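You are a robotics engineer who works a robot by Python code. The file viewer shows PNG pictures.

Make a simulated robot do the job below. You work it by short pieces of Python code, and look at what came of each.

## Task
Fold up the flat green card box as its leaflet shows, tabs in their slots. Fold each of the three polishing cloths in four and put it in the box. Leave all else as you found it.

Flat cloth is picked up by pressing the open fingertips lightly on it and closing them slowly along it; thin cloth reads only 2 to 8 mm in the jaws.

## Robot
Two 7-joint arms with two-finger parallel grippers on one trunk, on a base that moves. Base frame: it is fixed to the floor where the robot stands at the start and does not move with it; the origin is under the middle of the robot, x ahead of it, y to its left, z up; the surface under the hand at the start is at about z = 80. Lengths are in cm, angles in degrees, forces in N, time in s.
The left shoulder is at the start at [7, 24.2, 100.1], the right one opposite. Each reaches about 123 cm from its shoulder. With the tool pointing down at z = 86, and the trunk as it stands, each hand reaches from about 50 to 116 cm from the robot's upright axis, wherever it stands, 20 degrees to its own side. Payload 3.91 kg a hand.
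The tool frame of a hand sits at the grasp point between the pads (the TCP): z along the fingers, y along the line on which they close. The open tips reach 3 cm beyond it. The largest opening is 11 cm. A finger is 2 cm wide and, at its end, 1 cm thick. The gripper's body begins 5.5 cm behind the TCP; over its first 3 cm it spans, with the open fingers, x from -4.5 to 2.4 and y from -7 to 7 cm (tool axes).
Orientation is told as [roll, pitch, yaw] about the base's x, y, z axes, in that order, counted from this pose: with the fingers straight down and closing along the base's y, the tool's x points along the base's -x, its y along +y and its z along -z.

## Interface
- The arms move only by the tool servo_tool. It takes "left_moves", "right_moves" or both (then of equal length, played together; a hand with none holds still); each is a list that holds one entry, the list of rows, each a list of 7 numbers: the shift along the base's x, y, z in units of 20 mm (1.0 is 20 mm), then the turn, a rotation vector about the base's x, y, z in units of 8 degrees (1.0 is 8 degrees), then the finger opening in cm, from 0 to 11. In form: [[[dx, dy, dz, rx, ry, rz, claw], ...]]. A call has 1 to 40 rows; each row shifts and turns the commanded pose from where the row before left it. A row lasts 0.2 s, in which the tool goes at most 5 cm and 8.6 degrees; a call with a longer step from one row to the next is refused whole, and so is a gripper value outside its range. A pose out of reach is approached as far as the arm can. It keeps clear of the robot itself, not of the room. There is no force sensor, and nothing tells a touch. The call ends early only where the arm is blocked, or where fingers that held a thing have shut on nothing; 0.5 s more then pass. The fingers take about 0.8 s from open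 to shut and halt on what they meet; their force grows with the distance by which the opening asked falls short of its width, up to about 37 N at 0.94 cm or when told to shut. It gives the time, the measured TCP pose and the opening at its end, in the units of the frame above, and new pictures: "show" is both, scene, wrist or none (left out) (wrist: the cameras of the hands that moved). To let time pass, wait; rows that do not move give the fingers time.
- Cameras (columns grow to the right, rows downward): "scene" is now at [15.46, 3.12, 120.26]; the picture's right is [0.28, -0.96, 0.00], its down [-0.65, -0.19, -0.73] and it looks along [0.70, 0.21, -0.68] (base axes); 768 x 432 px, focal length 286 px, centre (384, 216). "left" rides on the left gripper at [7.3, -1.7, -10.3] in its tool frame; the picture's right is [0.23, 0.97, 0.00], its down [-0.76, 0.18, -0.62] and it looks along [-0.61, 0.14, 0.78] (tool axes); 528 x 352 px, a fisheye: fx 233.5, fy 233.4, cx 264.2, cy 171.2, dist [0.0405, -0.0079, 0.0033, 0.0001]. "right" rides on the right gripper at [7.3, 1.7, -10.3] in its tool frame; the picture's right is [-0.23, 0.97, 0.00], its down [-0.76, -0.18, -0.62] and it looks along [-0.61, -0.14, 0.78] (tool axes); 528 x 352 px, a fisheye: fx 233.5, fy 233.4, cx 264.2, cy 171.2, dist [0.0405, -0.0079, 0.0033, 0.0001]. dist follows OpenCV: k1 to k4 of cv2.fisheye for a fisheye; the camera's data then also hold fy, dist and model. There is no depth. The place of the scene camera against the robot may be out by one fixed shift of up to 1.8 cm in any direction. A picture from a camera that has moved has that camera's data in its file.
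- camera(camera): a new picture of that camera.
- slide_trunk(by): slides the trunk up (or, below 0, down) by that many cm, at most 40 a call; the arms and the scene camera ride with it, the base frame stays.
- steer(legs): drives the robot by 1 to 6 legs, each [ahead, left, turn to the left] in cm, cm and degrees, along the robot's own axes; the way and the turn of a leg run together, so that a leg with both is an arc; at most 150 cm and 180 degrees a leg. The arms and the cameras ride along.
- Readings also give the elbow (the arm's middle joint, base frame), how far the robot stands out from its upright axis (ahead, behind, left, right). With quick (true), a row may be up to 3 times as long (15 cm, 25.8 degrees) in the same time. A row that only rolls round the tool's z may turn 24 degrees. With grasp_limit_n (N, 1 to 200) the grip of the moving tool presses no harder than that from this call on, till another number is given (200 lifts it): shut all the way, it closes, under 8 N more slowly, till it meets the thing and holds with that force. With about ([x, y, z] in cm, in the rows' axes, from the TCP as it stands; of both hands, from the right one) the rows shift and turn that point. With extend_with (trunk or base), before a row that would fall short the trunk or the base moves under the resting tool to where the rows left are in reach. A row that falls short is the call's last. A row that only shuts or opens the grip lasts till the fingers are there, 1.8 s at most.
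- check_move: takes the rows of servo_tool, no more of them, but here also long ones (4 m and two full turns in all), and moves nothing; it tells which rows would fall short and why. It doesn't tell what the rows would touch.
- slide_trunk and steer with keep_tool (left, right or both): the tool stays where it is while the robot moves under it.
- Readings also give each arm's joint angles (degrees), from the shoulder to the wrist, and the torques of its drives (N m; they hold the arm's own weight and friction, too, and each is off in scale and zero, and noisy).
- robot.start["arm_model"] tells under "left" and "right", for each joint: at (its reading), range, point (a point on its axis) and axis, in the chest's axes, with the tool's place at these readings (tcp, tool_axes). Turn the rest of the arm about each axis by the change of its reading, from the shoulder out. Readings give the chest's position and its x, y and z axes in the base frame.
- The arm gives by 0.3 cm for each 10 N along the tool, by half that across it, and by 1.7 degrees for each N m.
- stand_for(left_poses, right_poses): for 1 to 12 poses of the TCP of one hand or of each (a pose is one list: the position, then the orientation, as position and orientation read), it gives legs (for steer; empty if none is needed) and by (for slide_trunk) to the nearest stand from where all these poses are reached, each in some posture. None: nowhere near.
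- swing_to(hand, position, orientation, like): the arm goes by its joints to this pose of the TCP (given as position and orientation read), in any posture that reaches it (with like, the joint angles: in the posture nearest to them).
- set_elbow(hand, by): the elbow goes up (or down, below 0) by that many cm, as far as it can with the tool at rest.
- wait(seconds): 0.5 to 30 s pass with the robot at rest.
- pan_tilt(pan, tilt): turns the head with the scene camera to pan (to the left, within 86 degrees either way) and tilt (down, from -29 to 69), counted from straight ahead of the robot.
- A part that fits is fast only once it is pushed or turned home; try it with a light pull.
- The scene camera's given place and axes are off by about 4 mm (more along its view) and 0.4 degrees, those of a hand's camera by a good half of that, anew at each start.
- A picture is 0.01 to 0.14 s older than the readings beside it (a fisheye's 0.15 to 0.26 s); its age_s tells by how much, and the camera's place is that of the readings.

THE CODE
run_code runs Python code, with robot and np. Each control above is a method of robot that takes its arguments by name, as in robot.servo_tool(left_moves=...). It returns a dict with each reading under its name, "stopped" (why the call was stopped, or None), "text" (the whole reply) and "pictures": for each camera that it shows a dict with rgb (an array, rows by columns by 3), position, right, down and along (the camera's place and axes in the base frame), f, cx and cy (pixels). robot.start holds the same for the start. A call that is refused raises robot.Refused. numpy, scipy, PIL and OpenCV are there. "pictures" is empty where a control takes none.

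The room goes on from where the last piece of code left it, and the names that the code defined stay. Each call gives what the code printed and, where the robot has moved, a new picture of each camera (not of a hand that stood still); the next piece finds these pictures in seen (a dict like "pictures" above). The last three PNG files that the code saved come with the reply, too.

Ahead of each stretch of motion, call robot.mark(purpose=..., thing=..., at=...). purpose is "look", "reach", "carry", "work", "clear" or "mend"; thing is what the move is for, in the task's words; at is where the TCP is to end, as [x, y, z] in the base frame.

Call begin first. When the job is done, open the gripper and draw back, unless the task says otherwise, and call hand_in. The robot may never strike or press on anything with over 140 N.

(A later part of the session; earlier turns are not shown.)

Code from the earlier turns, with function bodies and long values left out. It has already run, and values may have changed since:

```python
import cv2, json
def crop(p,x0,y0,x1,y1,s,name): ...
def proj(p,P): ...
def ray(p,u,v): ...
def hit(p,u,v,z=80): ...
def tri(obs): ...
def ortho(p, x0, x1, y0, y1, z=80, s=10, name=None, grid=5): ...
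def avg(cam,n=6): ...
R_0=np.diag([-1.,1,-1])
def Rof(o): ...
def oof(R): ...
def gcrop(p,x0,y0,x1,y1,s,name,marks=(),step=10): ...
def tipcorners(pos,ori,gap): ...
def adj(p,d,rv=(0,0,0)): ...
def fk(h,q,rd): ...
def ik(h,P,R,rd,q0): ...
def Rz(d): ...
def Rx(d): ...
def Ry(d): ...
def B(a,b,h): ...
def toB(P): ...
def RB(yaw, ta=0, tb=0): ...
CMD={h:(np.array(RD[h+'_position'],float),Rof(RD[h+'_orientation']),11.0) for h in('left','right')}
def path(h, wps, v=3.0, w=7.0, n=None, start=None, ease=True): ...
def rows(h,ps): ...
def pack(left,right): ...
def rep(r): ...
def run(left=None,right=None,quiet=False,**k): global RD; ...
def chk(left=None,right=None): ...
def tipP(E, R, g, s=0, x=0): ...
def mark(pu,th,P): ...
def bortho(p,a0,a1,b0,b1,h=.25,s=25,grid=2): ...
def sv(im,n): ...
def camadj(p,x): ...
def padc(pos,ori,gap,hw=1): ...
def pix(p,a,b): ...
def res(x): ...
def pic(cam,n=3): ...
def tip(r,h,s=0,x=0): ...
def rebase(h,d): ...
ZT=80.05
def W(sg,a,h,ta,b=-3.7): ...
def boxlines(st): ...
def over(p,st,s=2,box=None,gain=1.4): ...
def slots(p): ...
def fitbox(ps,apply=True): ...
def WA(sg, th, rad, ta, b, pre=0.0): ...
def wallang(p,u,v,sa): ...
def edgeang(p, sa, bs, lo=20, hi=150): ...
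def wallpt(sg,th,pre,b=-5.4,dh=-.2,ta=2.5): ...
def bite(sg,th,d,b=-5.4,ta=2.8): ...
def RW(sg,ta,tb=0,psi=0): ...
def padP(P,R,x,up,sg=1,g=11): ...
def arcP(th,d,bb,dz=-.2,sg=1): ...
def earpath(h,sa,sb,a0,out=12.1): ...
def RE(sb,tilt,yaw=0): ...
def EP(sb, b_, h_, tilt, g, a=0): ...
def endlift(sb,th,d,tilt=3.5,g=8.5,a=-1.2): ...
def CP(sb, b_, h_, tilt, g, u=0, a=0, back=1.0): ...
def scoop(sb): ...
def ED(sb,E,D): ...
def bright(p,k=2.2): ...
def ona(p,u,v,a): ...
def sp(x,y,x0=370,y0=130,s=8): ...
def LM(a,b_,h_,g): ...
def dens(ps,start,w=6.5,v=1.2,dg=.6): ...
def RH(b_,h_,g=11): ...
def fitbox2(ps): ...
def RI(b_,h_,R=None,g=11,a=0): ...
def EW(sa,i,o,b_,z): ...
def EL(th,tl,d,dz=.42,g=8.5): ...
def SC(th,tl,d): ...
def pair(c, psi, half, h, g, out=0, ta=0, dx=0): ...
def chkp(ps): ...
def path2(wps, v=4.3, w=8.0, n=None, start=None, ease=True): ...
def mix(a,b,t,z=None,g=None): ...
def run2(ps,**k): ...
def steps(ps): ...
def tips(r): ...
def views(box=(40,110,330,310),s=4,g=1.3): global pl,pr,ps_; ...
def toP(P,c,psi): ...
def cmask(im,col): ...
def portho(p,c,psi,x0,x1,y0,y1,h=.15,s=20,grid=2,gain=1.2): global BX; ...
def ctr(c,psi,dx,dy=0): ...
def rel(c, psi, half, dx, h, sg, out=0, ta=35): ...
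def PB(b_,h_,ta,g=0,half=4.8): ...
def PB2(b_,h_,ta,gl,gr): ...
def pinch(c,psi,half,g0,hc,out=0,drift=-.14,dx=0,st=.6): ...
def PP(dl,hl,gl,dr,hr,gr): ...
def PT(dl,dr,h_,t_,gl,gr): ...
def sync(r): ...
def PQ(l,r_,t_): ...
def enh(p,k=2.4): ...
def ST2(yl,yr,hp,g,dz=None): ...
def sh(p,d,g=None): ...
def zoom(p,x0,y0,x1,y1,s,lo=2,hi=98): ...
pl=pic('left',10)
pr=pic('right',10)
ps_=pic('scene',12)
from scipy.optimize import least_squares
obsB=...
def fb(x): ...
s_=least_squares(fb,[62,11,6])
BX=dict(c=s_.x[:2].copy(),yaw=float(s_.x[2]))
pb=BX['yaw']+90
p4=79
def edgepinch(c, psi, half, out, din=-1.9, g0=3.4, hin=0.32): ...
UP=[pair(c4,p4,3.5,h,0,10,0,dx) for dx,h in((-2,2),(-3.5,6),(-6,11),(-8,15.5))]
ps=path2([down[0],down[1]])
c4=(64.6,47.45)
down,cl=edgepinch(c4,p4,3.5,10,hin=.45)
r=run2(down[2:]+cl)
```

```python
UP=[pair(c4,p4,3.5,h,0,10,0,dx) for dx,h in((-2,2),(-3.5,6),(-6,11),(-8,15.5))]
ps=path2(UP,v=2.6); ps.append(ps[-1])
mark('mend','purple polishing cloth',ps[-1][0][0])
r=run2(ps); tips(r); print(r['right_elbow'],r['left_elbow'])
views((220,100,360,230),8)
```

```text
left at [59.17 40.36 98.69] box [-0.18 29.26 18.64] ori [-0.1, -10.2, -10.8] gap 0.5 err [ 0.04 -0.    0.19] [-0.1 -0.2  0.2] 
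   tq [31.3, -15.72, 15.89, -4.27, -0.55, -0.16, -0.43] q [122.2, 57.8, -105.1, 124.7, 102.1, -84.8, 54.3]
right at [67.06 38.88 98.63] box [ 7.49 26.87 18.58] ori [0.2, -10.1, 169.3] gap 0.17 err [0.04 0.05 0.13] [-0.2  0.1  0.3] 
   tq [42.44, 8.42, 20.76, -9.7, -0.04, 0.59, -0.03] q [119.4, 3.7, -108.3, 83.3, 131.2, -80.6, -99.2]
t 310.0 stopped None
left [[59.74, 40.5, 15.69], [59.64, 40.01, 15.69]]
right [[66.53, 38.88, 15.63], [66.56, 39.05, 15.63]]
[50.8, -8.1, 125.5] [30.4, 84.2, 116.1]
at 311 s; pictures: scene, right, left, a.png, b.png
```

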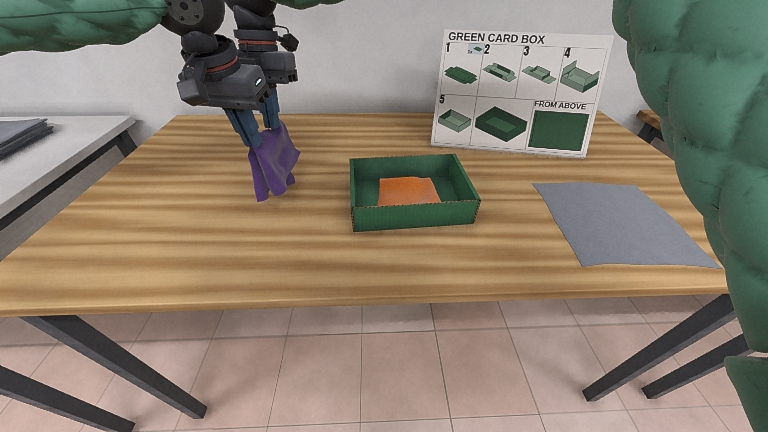

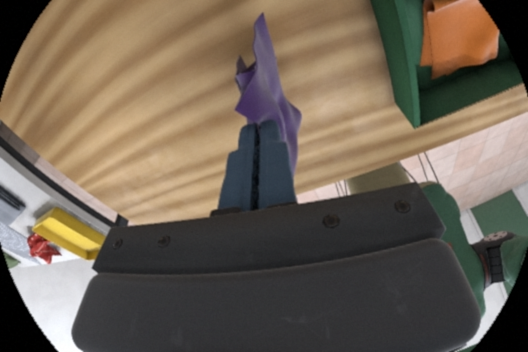

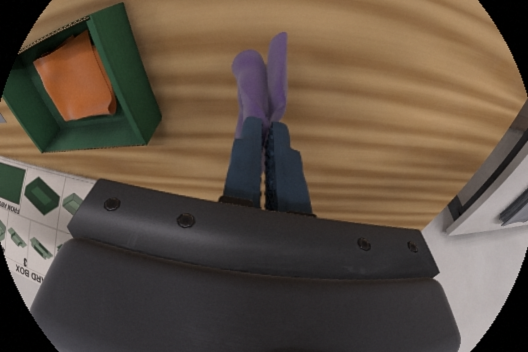

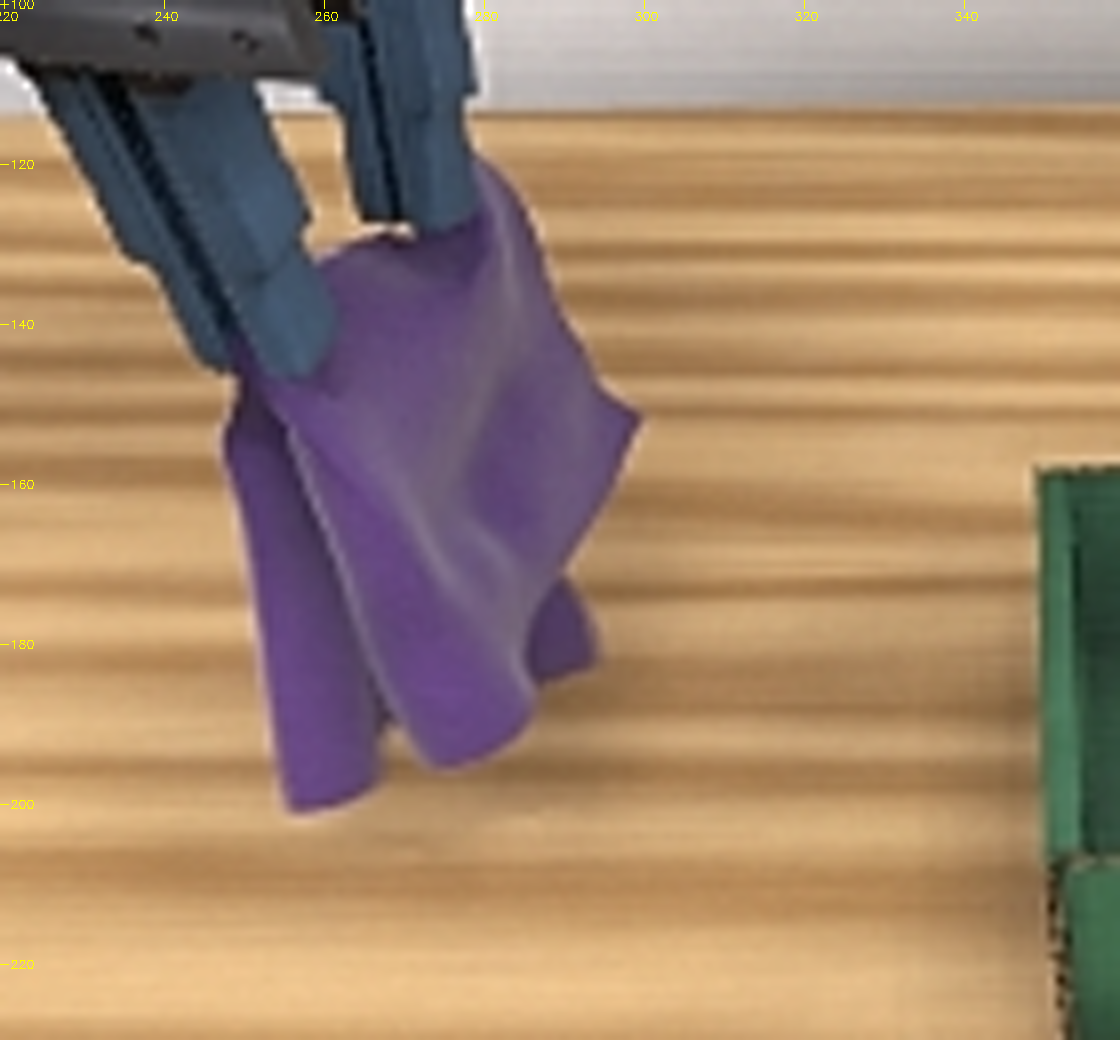

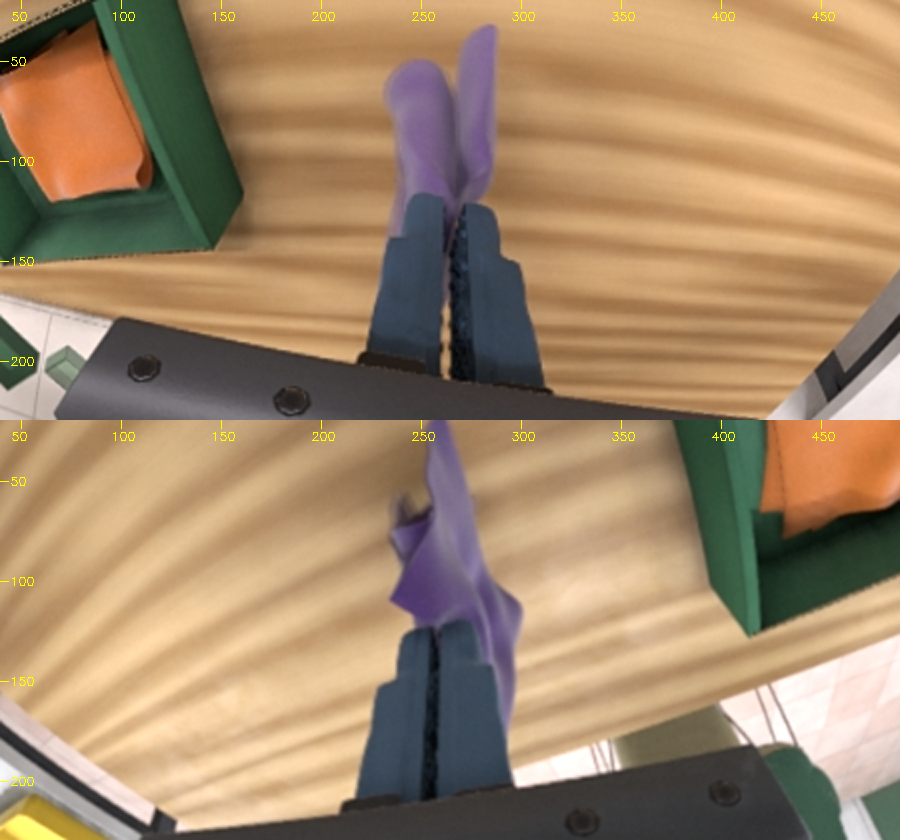

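```python
pl=pic('left',8); pr=pic('right',8); ps_=pic('scene',10)
sv(zoom(pl,215,20,310,150,7),'a.png'); sv(zoom(pr,215,0,320,190,6),'b.png'); sv(zoom(ps_,235,110,315,210,10),'c.png')
ch=ctr(c4,p4,-8)
for k,o in {'outer far':[(ps_,299.3,151.3),(pr,263,13)],'low far':[(ps_,294,182.5),(pr,239,56)],'bottom near':[(ps_,255.5,201),(pl,286,32)],'top near':[(ps_,274,195.5),(pl,248,49)]}.items():
    X,e=tri(o); print(k,np.round(toP(X,ch,p4),1),e)
```

```text
outer far [-1.7 -9.3  7. ] [array([-0.3,  0. ]), array([ 0.6, -0.5])]
low far [ 0.6 -4.7  1.3] [array([-7.3, -0.7]), array([11.5, -8.9])]
bottom near [0.7 7.3 5. ] [array([-0.3,  0.1]), array([-0.5,  0.3])]
top near [-2.2  4.9  5.1] [array([ 0.5, -0.3]), array([ 1. , -0.7])]
at 312 s; pictures: a.png, b.png, c.png
```

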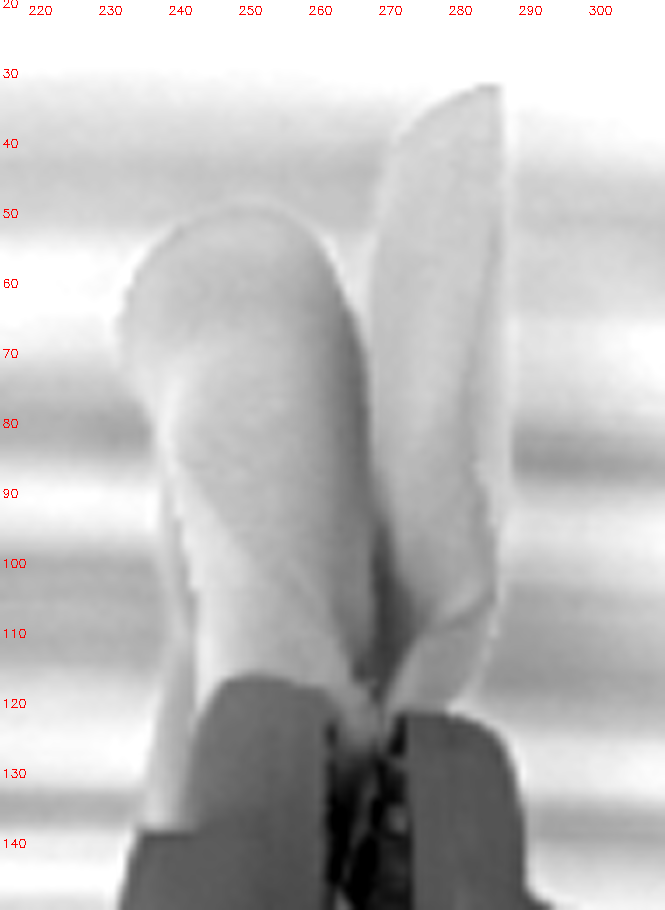

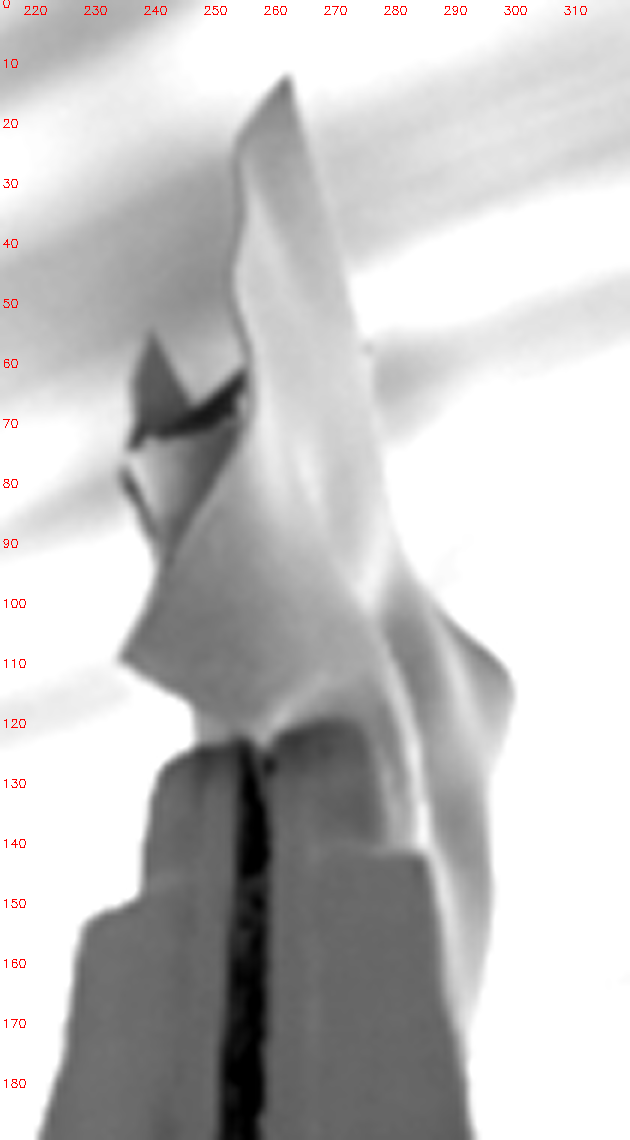

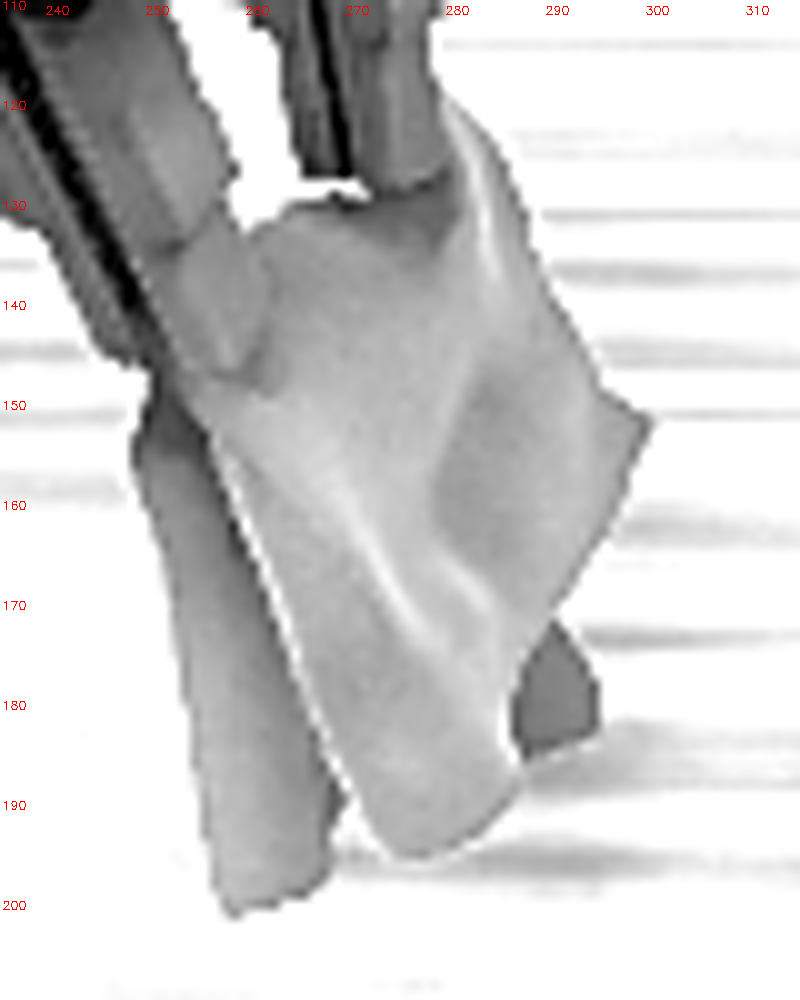

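```python
cen=np.r_[ctr(c4,p4,-8,3.5),ZT+15.7]
def onsphere(p,u,v,rad):
    d=ray(p,u,v); o=np.array(p['position'])-cen; b=o@d; D=b*b-(o@o-rad*rad)
    return [np.round(toP(cen+o+d*t,ch,p4),1).tolist() for t in(-b+np.sqrt(D),)] if D>0 else None
for rad in(15.5,16.3,17):
    print(rad,'R tip',onsphere(pr,239,56,rad),'S a',onsphere(ps_,294,182.5,rad),'S b',onsphere(ps_,287,185.5,rad))
for rad in(10.5,11.3):
    print(rad,'R fold ends',onsphere(pr,236,75,rad),onsphere(pr,234,78,rad),onsphere(pr,234,109,rad))
sv(np.hstack([gcrop(bright(pr,1.5),210,0,320,150,6,None),gcrop(bright(pl,1.4),20,10,170,160,6,None)]),'a.png')
sv(np.hstack([bortho(q,-10,10,-13,13,1.5,24) for q in(pl,pr)]),'b.png')
```

```text
15.5 R tip [[1.9, -4.4, 2.5]] S a [[-1.9, -3.7, 2.1]] S b [[-0.4, -2.9, 1.6]]
16.3 R tip [[2.1, -4.0, 1.4]] S a [[-1.4, -4.4, 1.5]] S b [[0.1, -3.6, 1.0]]
17 R tip [[2.2, -3.7, 0.4]] S a [[-1.0, -5.1, 1.0]] S b [[0.5, -4.2, 0.6]]
10.5 R fold ends None [[1.6, -5.5, 10.5]] [[3.5, -0.3, 6.5]]
11.3 R fold ends [[1.9, -4.6, 8.1]] [[2.2, -4.3, 7.8]] [[3.7, 0.4, 5.5]]
at 312 s; pictures: a.png, b.png
```

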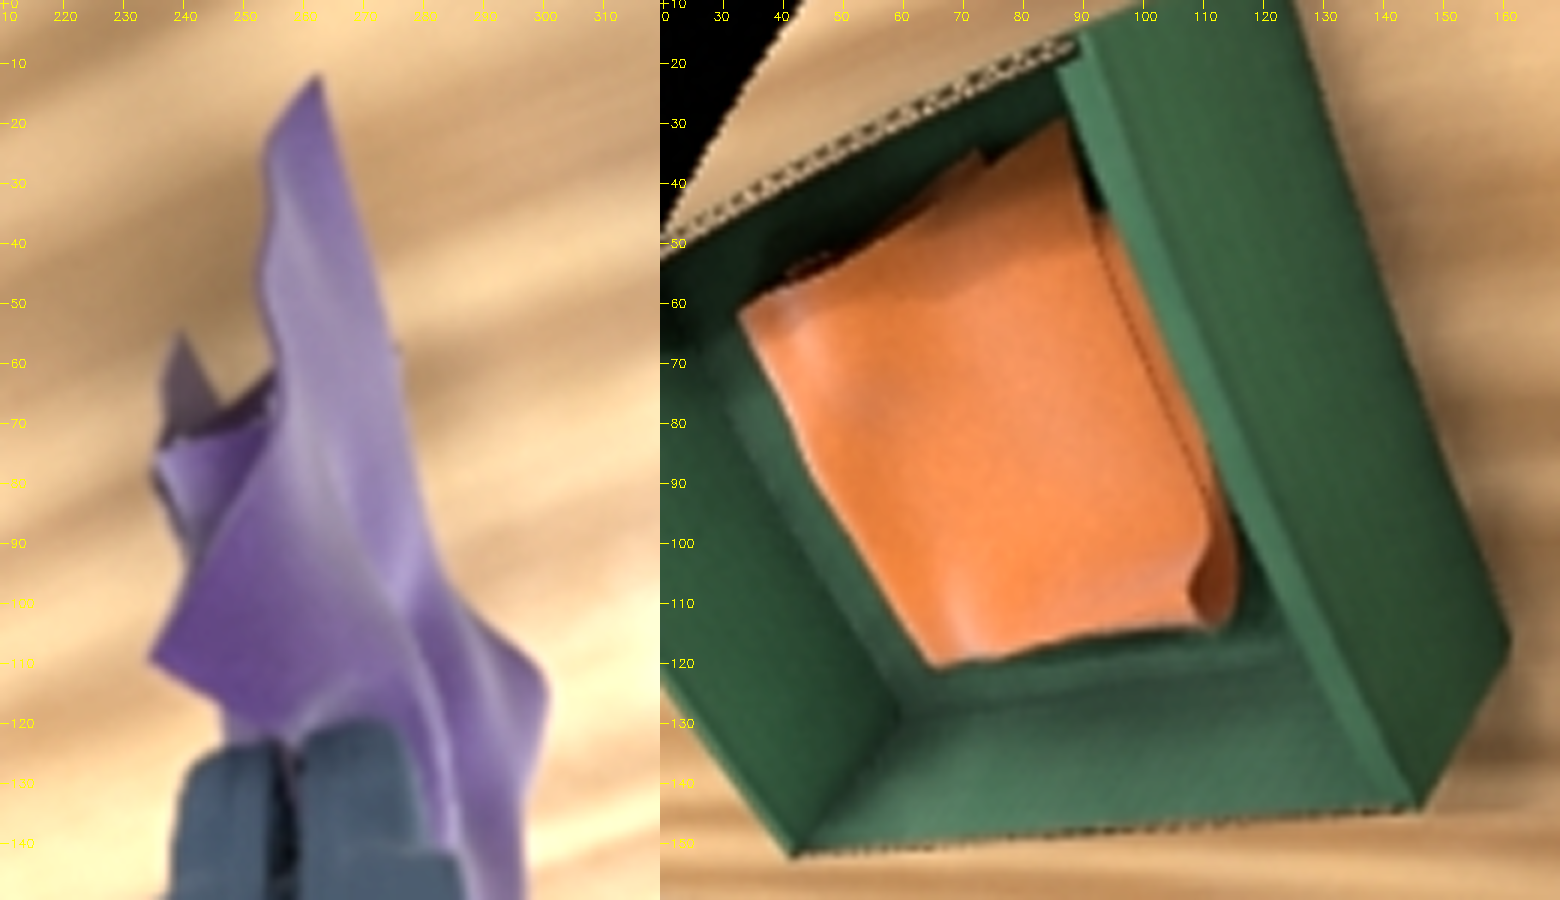

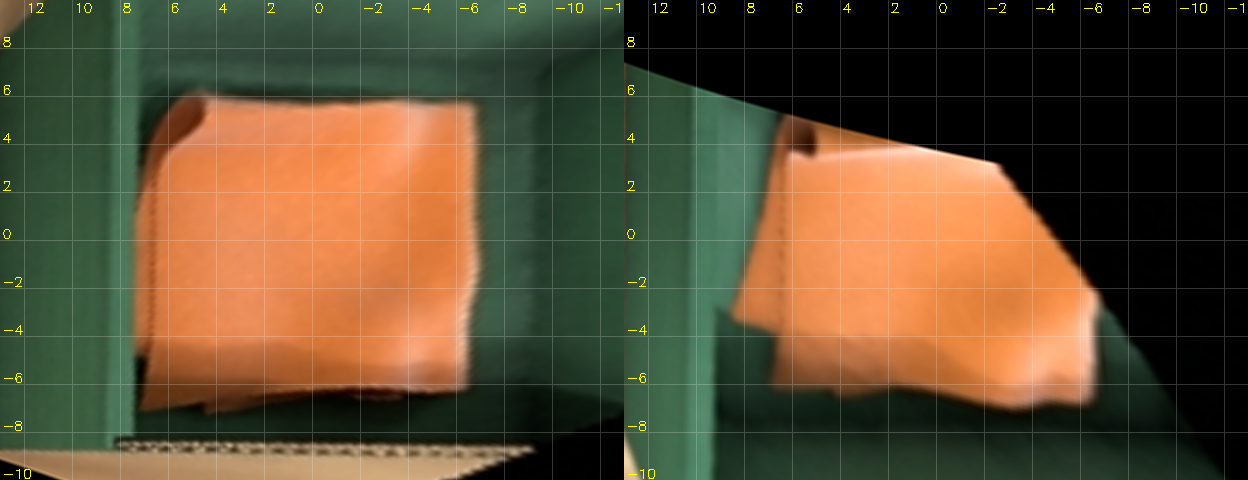

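```python
def PW(b_,h_,ta,g=0,a_=-.8,half=3.5,out=10,dps=0): return pair(B(a_,0,0)[:2],pb+dps,half,h_,g,out,ta,b_)
WP=[pair(c4,p4+4,3.5,20.5,0,10,0,-13),PW(10,23,0,dps=-4),PW(-6,23,0),PW(-15,20.5,0),PW(-18,16,0),PW(-15,12.5,-7),PW(-9,10,-17),PW(-4,7.7,-24),PW(.5,5.3,-25),PW(4,3.6,-25),PW(6,2.9,-25)]
ps=path2(WP,v=3.8); print(len(ps)); r_=chkp(ps)
print({k:v for k,v in r_.items() if k not in('text','pictures')})
```

```text
23
every row is in reach
{'stopped': None, 'every row is in reach': ''}
at 312 s; pictures: scene
```

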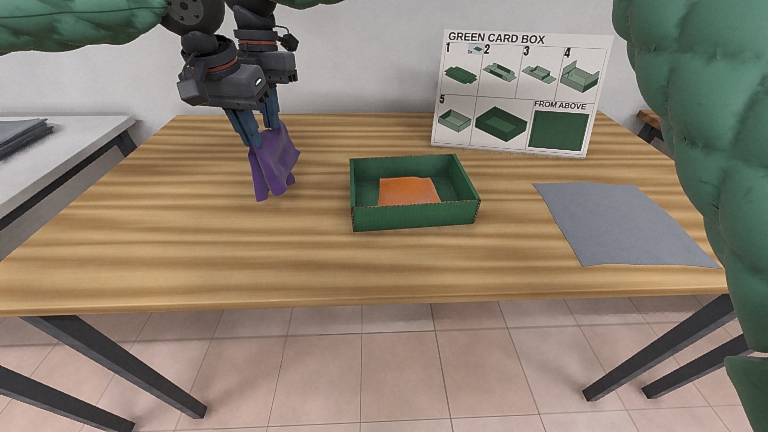

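```python
mark('carry','purple polishing cloth',WP[-1][0][0])
ps=path2(WP[:7],v=3.6); ps.append(ps[-1])
r=run2(ps); tips(r); print(r['right_elbow'],r['left_elbow'])
views((340,100,540,250),6)
```

```text
left at [58.95  2.67 93.06] box [-4.77 -8.15 13.01] ori [-17.0, -9.4, 9.7] gap 0.47 err [ 0.05 -0.01  0.18] [0.2 0.2 0.1] 
   tq [43.84, -1.55, 17.69, -3.9, -0.51, -0.06, -0.45] q [116.7, 21.0, -104.2, 115.7, 97.4, -61.0, 102.2]
right at [66.92  3.62 93.01] box [ 3.26 -8.14 12.96] ori [17.1, -9.7, -176.3] gap 0.17 err [0.04 0.   0.13] [ 0.1  0.2 -0. ] 
   tq [40.08, -4.7, 19.77, -6.86, -0.32, 0.53, -0.04] q [121.1, 31.1, -116.7, 105.6, 113.2, -94.3, -119.9]
t 316.9 stopped None
left [[59.53, 2.11, 10.11], [59.59, 1.66, 10.25]]
right [[66.5, 2.63, 10.16], [66.49, 2.79, 10.11]]
[45.0, -33.2, 123.2] [49.6, 56.5, 122.3]
at 317 s; pictures: scene, right, left, a.png, b.png
```

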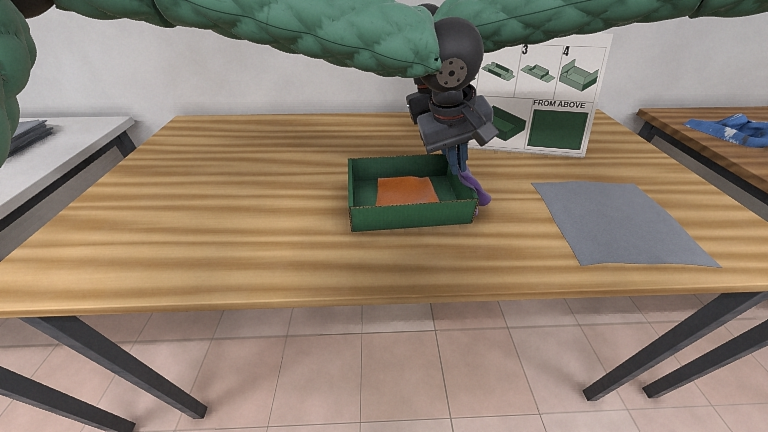

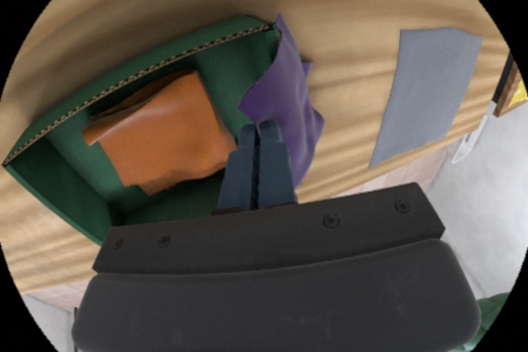

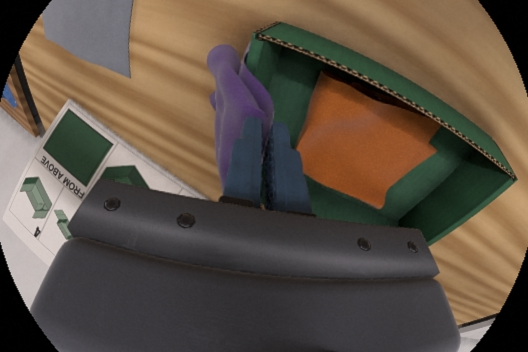

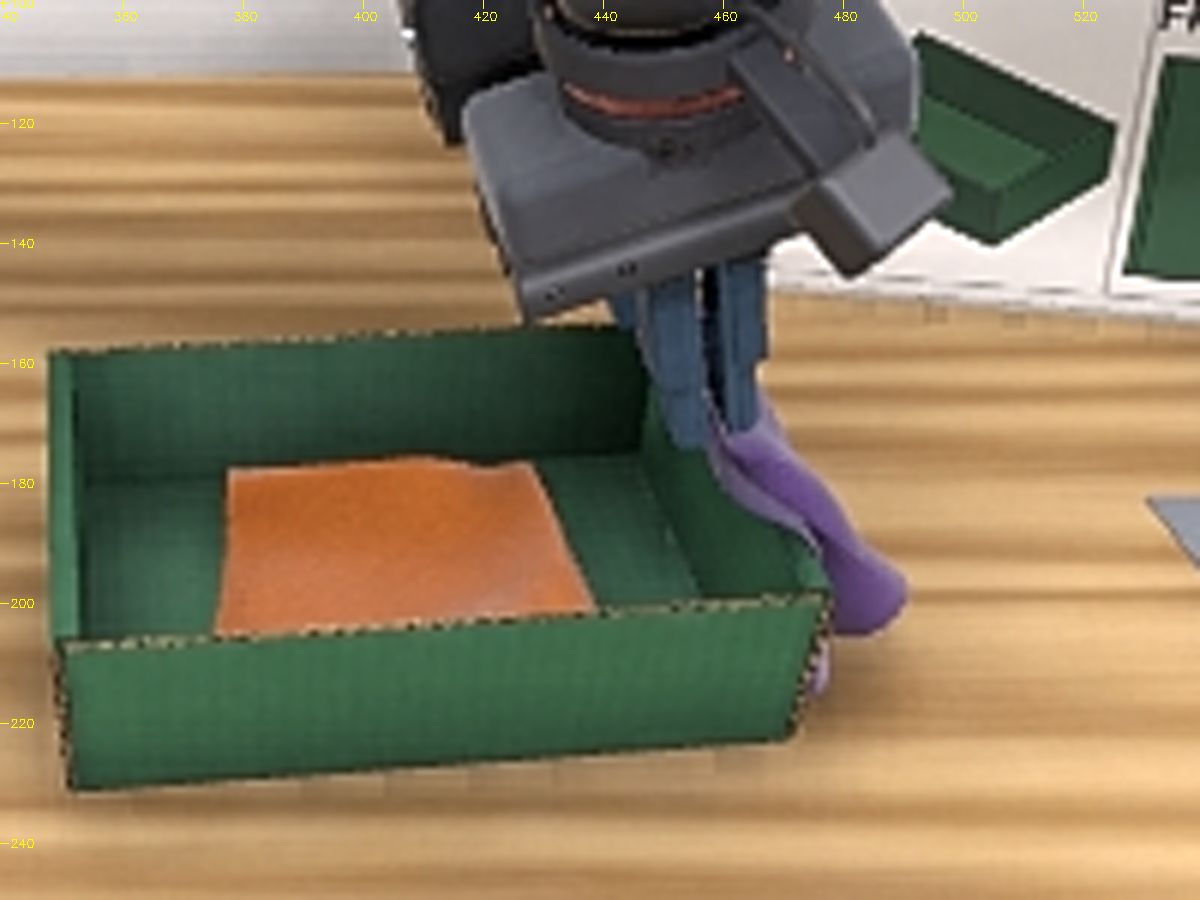

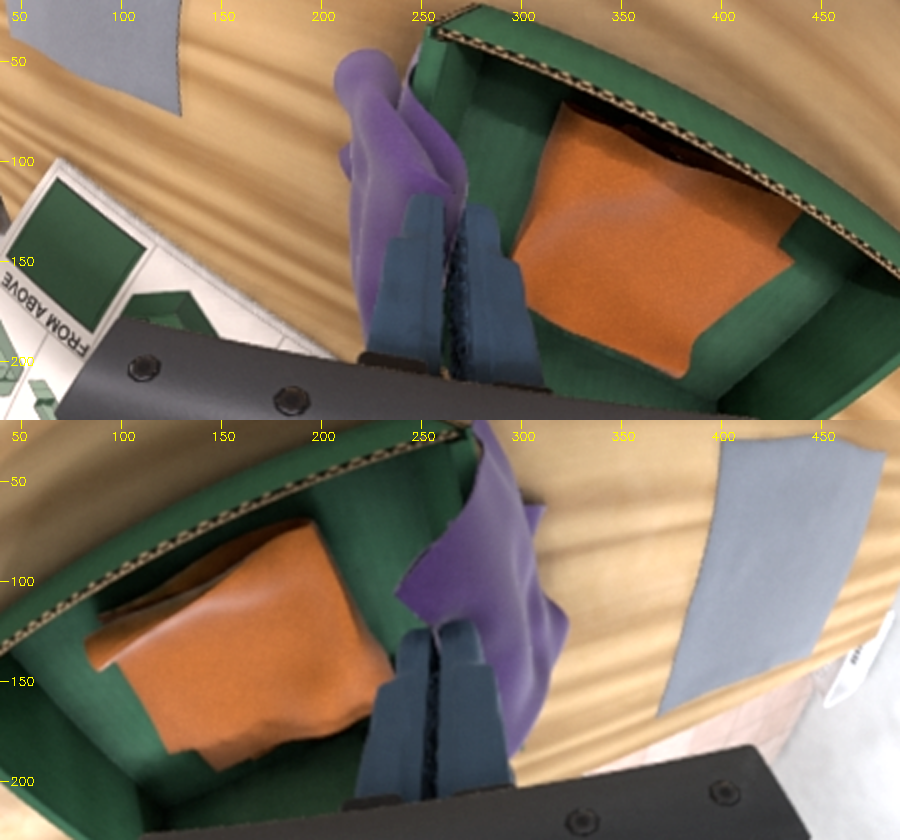

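```python
def rimov(p,s=2,box=None,gain=1.3):
    x0,y0,x1,y1=box or (0,0,p['rgb'].shape[1],p['rgb'].shape[0])
    im=cv2.resize(np.clip(p['rgb'][y0:y1,x0:x1].astype(float)*gain,0,255).astype(np.uint8),None,fx=s,fy=s,interpolation=cv2.INTER_CUBIC)
    for h_ in(0,6.55):
        C=[(8.8,12.35),(8.8,-12.35),(-8.8,-12.35),(-8.8,12.35),(8.8,12.35)]
        for a,b in zip(C,C[1:]):
            Q=np.array([B(*(np.array(a)+(np.array(b)-np.array(a))*t),h_) for t in np.linspace(0,1,16)])
            cv2.polylines(im,[np.round((proj(p,Q)-[x0,y0]+.5)*s).astype(np.int32)],False,(255,60,255),1,cv2.LINE_AA)
    return im
sv(rimov(ps_,6,(335,140,505,245)),'a.png'); sv(np.vstack([rimov(pl,2,(0,0,528,250)),rimov(pr,2,(0,0,528,250))]),'b.png')
```

```text
at 317 s; pictures: a.png, b.png
```

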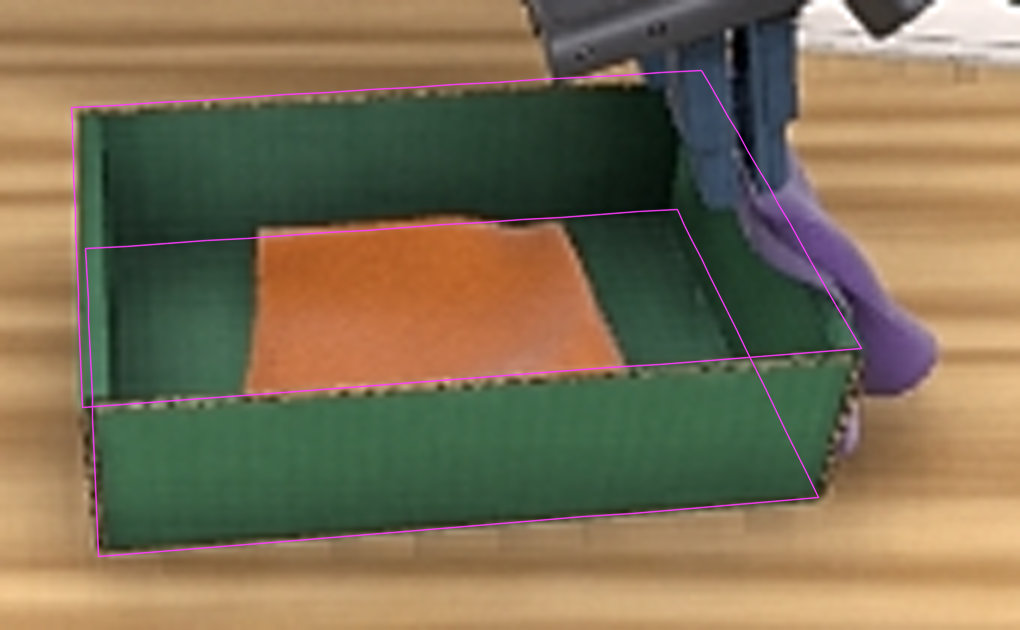

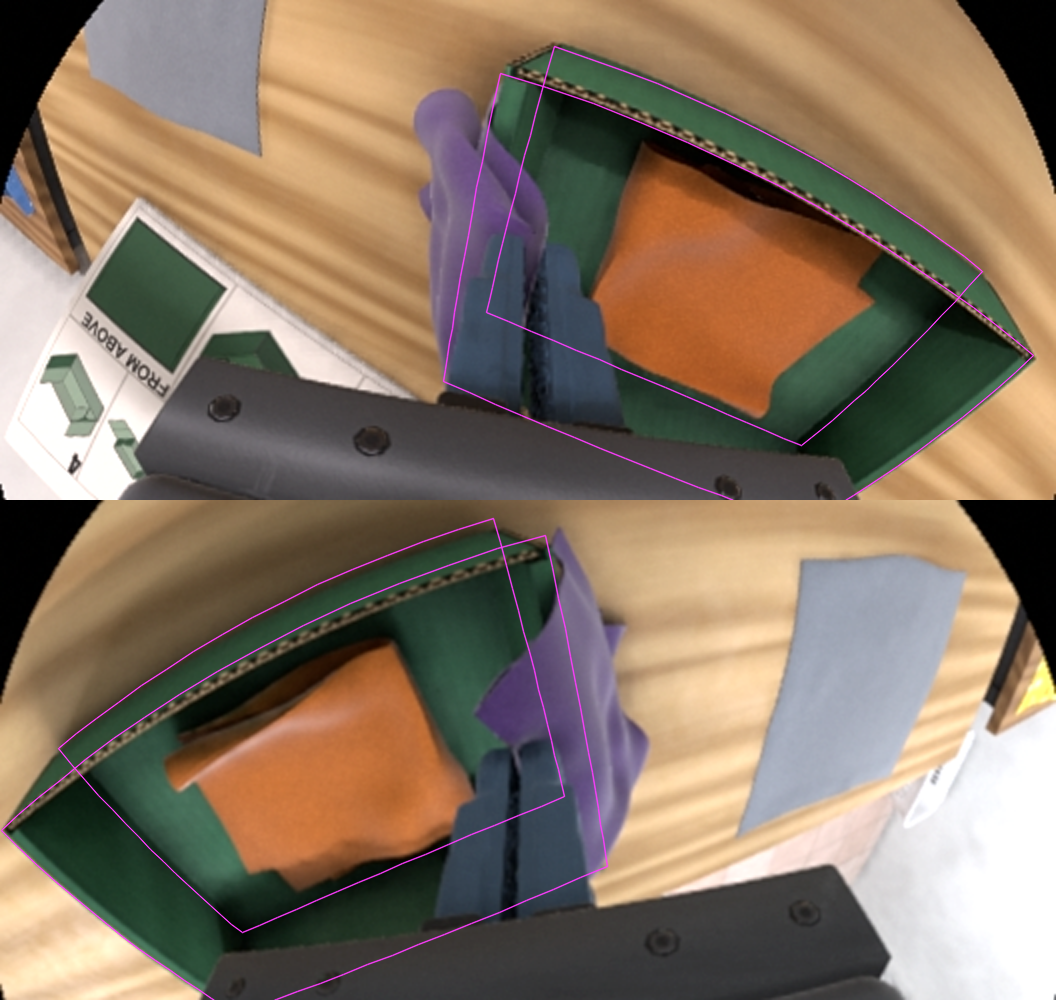

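```python
BX['yaw']=6.1; BX['c']=np.array([62.6,11.4]); bc=BX['c']; pb=BX['yaw']+90
ps=path2([PW(-4,8.2,-23),PW(.5,5.8,-25),PW(4,3.9,-25),PW(6,3.1,-25)],v=2.6); ps.append(ps[-1])
r=run2(ps); tips(r); print(r['right_elbow'],r['left_elbow'])
views((320,100,520,250),6)
```

```text
left at [57.06 18.05 85.99] box [-4.8   7.2   5.94] ori [-25.2, -8.9, 10.5] gap 0.47 err [ 0.02 -0.05  0.16] [0.1 0.2 0.2] 
   tq [38.63, -6.98, 15.56, -0.98, -0.17, 0.19, -0.45] q [112.0, 41.2, -109.5, 129.3, 86.7, -52.2, 98.4]
right at [65.08 18.97 85.97] box [3.27 7.26 5.92] ori [25.1, -9.3, -178.3] gap 0.17 err [0.05 0.02 0.14] [ 0.2  0.3 -0.2] 
   tq [42.73, 0.35, 20.65, -6.23, -0.32, 0.26, 0.17] q [115.5, 13.5, -116.6, 99.8, 113.8, -94.1, -108.0]
t 320.0 stopped None
left [[57.68, 17.08, 3.16], [57.73, 16.66, 3.36]]
right [[64.69, 17.61, 3.27], [64.67, 17.76, 3.2]]
[51.9, -17.5, 121.4] [43.3, 73.3, 114.9]
at 320 s; pictures: scene, right, left, a.png, b.png
```

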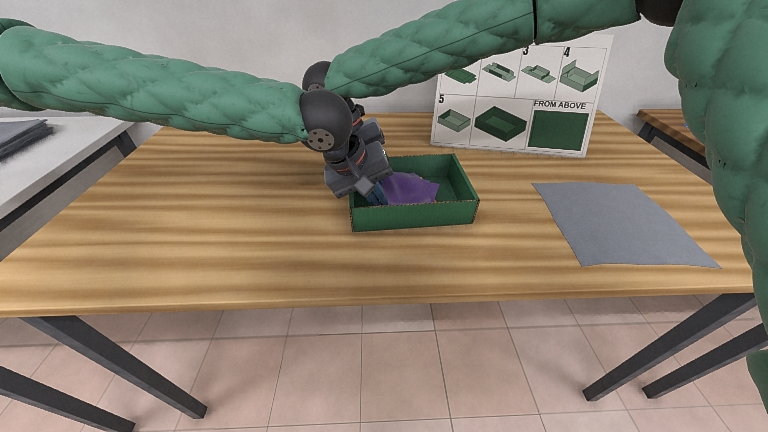

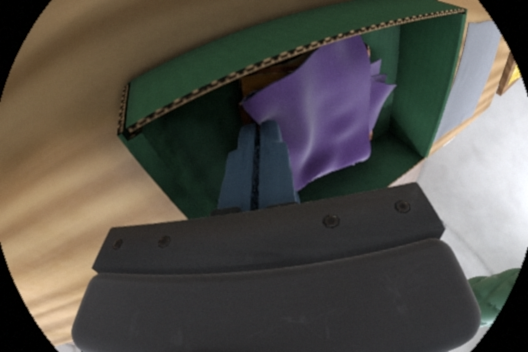

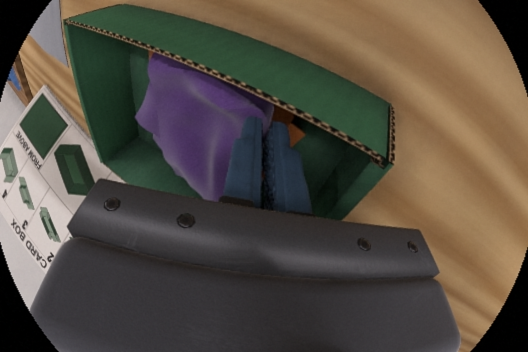

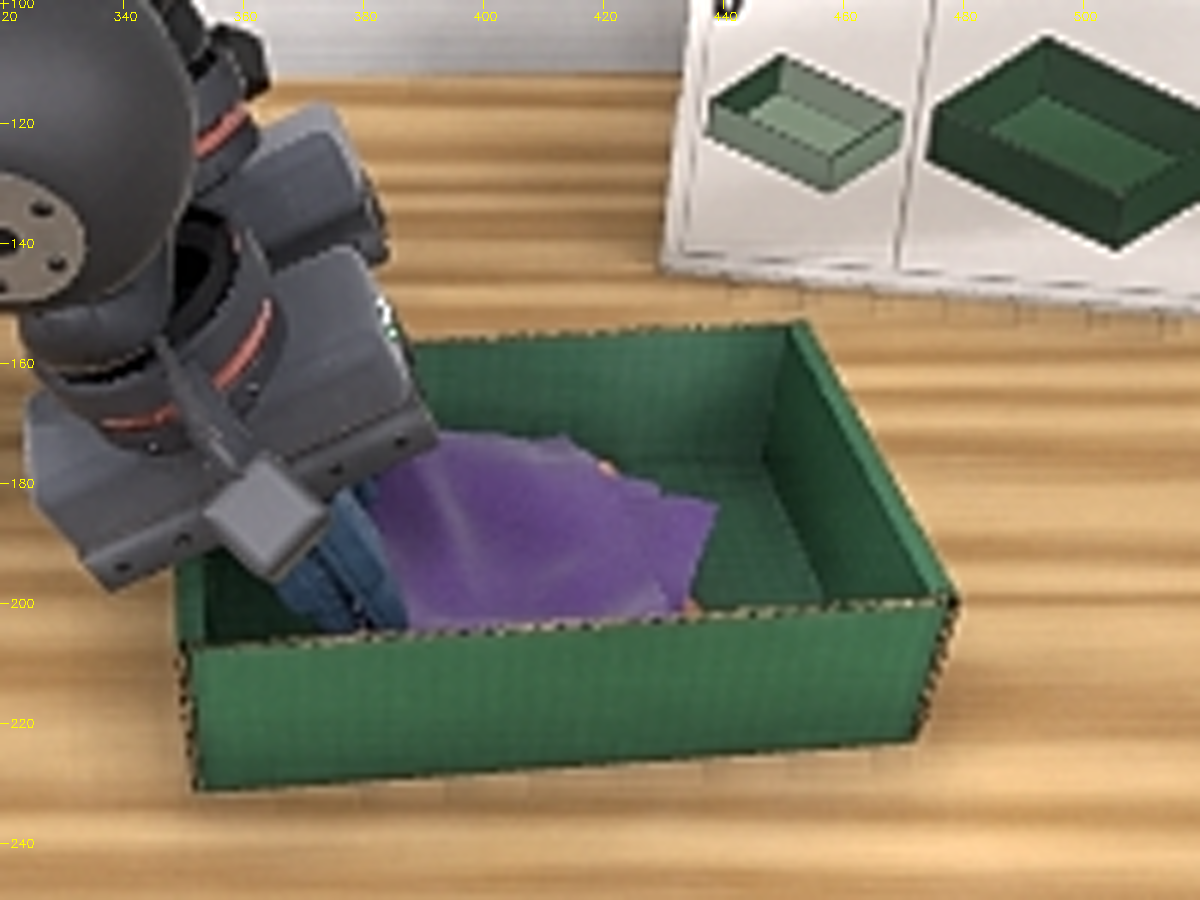

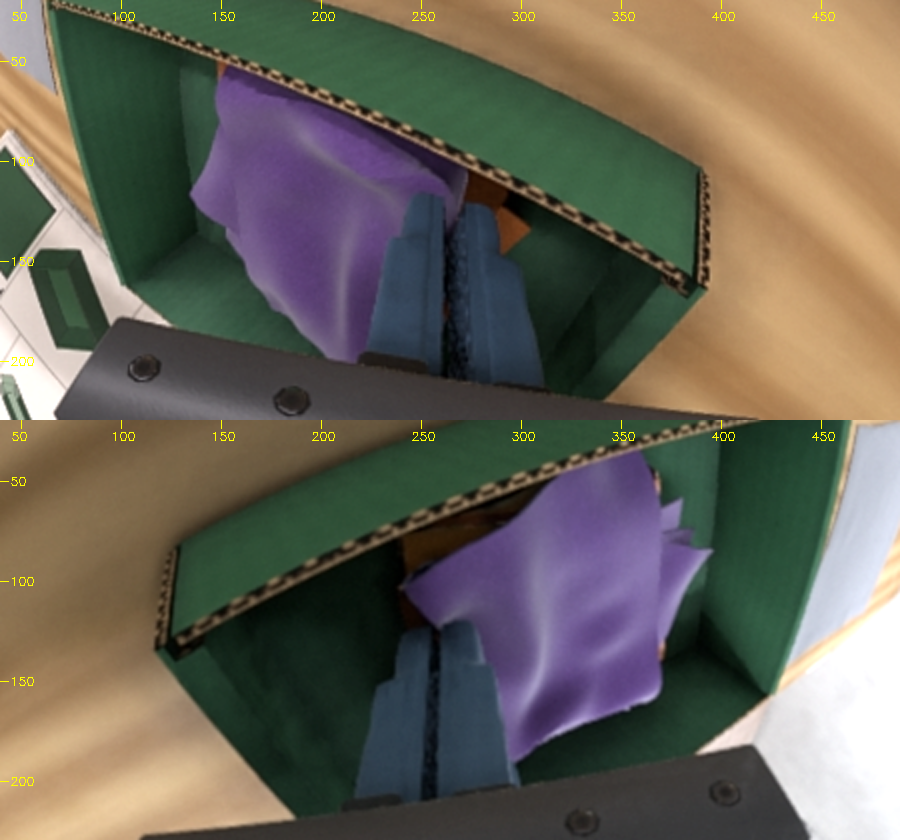

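```python
pl=pic('left',6); pr=pic('right',6); ps_=pic('scene',8)
sv(np.hstack([bortho(q,-10,10,-13,13,2.2,24) for q in(pl,pr)]),'b.png'); sv(bortho(ps_,-10,10,-13,13,2.2,24),'a.png')
def tb(o):
    X,e=tri(o); return np.round(toB(X),1),np.round(np.abs(e).max(),1)
for k,o in {'c inner top':[(pl,135,116),(pr,395,84),(ps_,439,183.7)],'c2':[(pl,153,135),(pr,381,58),(ps_,429.5,180)],'top':[(pl,176,175),(ps_,414,172)]}.items(): print(k,tb(o))
```

```text
c inner top (array([ 1.2, -7.5,  3.1]), np.float64(0.9))
c2 (array([ 3.8, -6.2,  2.2]), np.float64(1.7))
top (array([ 9. , -3.6,  1.5]), np.float64(0.2))
at 320 s; pictures: b.png, a.png
```

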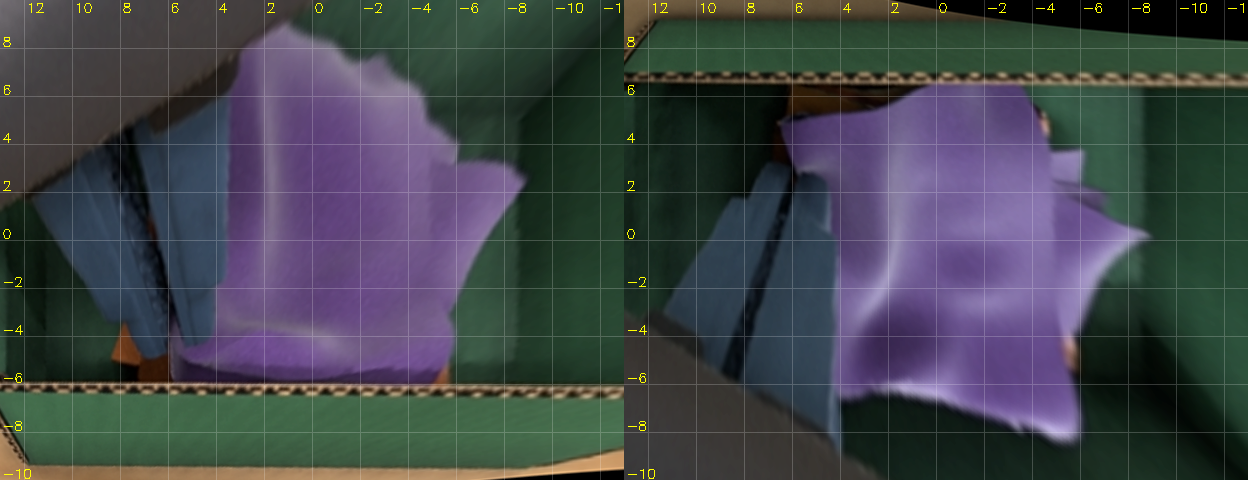

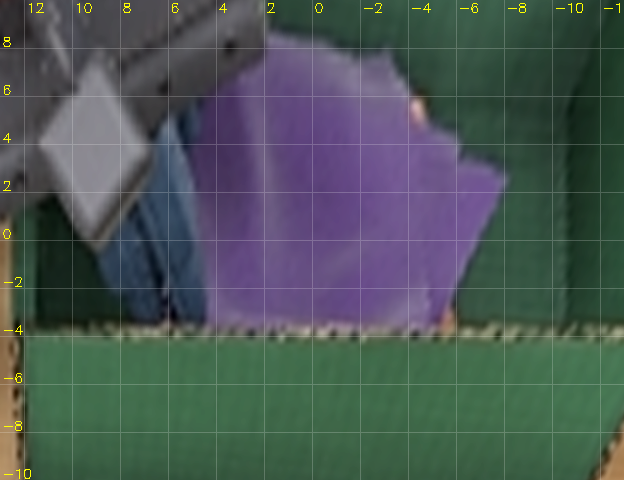

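```python
def SK(a_,b_,h_,ta,phi,gam,dps=0,oL=10,oR=10,g=0,D=7.0):
    # left tips at (a_,b_,h_) in the box frame; right tips D away, swung by phi toward the cloth's tail, which points gam off the vertical
    Rp=Rz(pb+dps); EL_=B(a_,b_,h_); f,gm=np.radians([phi,gam])
    ER_=EL_+Rp@np.array([-D*np.sin(f)*np.sin(gm),-D*np.cos(f),-D*np.sin(f)*np.cos(gm)])
    return [tipP(EL_,Rp@Ry(-ta)@Rx(-oL)@Rz(-90)@R_0,g),tipP(ER_,Rp@Ry(-ta)@Rx(oR)@Rz(90)@R_0,g)]
q=SK(-4.3,6,3.1,-25,0,0); print([np.round(q[i][0]-CMD[h][0],2) for i,h in enumerate(('left','right'))])
WU=[SK(-4.2,4.3,5.8,-22,0,0),SK(-3.7,.5,10.3,-14,3,10,3),SK(-3,-3.5,14.3,-6,14,0,7,9,14),SK(-2.3,-6.5,17,0,30,0,10,7,20)]
ps=path2(WU,v=2.8); r_=chkp(ps)
WD=[SK(-2.6,-4.5,14.5,-5,30,5,10,7,20),SK(-3.1,-1.5,11.5,-11,30,20,10,7,20),SK(-3.6,2,8,-17,30,45,10,8,19),SK(-4,5,5,-20,30,70,10,8,18),SK(-4.3,6.6,3.2,-20,30,88,10,8,18)]
r_=chkp(ps+path2(WD,v=2.6,start=ps[-1]))
```

```text
[array([0., 0., 0.]), array([-0.,  0.,  0.])]
every row is in reach
every row is in reach
at 320 s; pictures: scene
```

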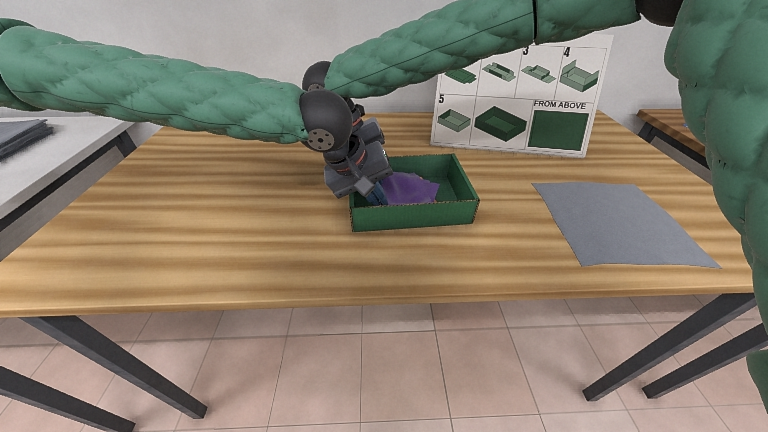

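```python
w=[SK(-4.1,6,3.1,-23,14,100,0,10,13),SK(-3.8,6,3.1,-21,28,95,0,10,16)]
ps=path2(w,v=1.2); ps.append(ps[-1]); r_=chkp(ps)
mark('mend','purple polishing cloth',ps[-1][1][0])
r=run2(ps); tips(r)
views((320,100,520,250),6)
sv(np.hstack([bortho(q,-10,10,-13,13,2.4,24) for q in(pl,pr)]),'c.png')
```

```text
every row is in reach
left at [57.61 17.91 86.06] box [-4.27  7.    6.01] ori [-21.4, -9.4, 9.7] gap 0.53 err [ 0.06 -0.05  0.15] [-0.1 -0.1 -0. ] 
   tq [38.93, -6.51, 14.95, -1.3, -0.26, -0.26, -0.36] q [112.9, 39.4, -109.8, 128.0, 88.2, -55.2, 97.4]
right at [65.45 15.6  86.19] box [3.28 3.87 6.14] ori [21.5, -15.2, 180.0] gap 0.17 err [0.06 0.12 0.06] [ 0.3  0.3 -0.3] 
   tq [43.03, 1.91, 18.36, -7.18, -0.69, -0.19, -0.19] q [114.8, 17.8, -116.5, 99.5, 118.1, -94.3, -111.5]
t 321.4 stopped None
left [[58.22, 17.15, 3.16], [58.27, 16.66, 3.35]]
right [[64.73, 14.42, 3.48], [64.71, 14.58, 3.42]]
at 322 s; pictures: scene, right, left, a.png, b.png, c.png
```

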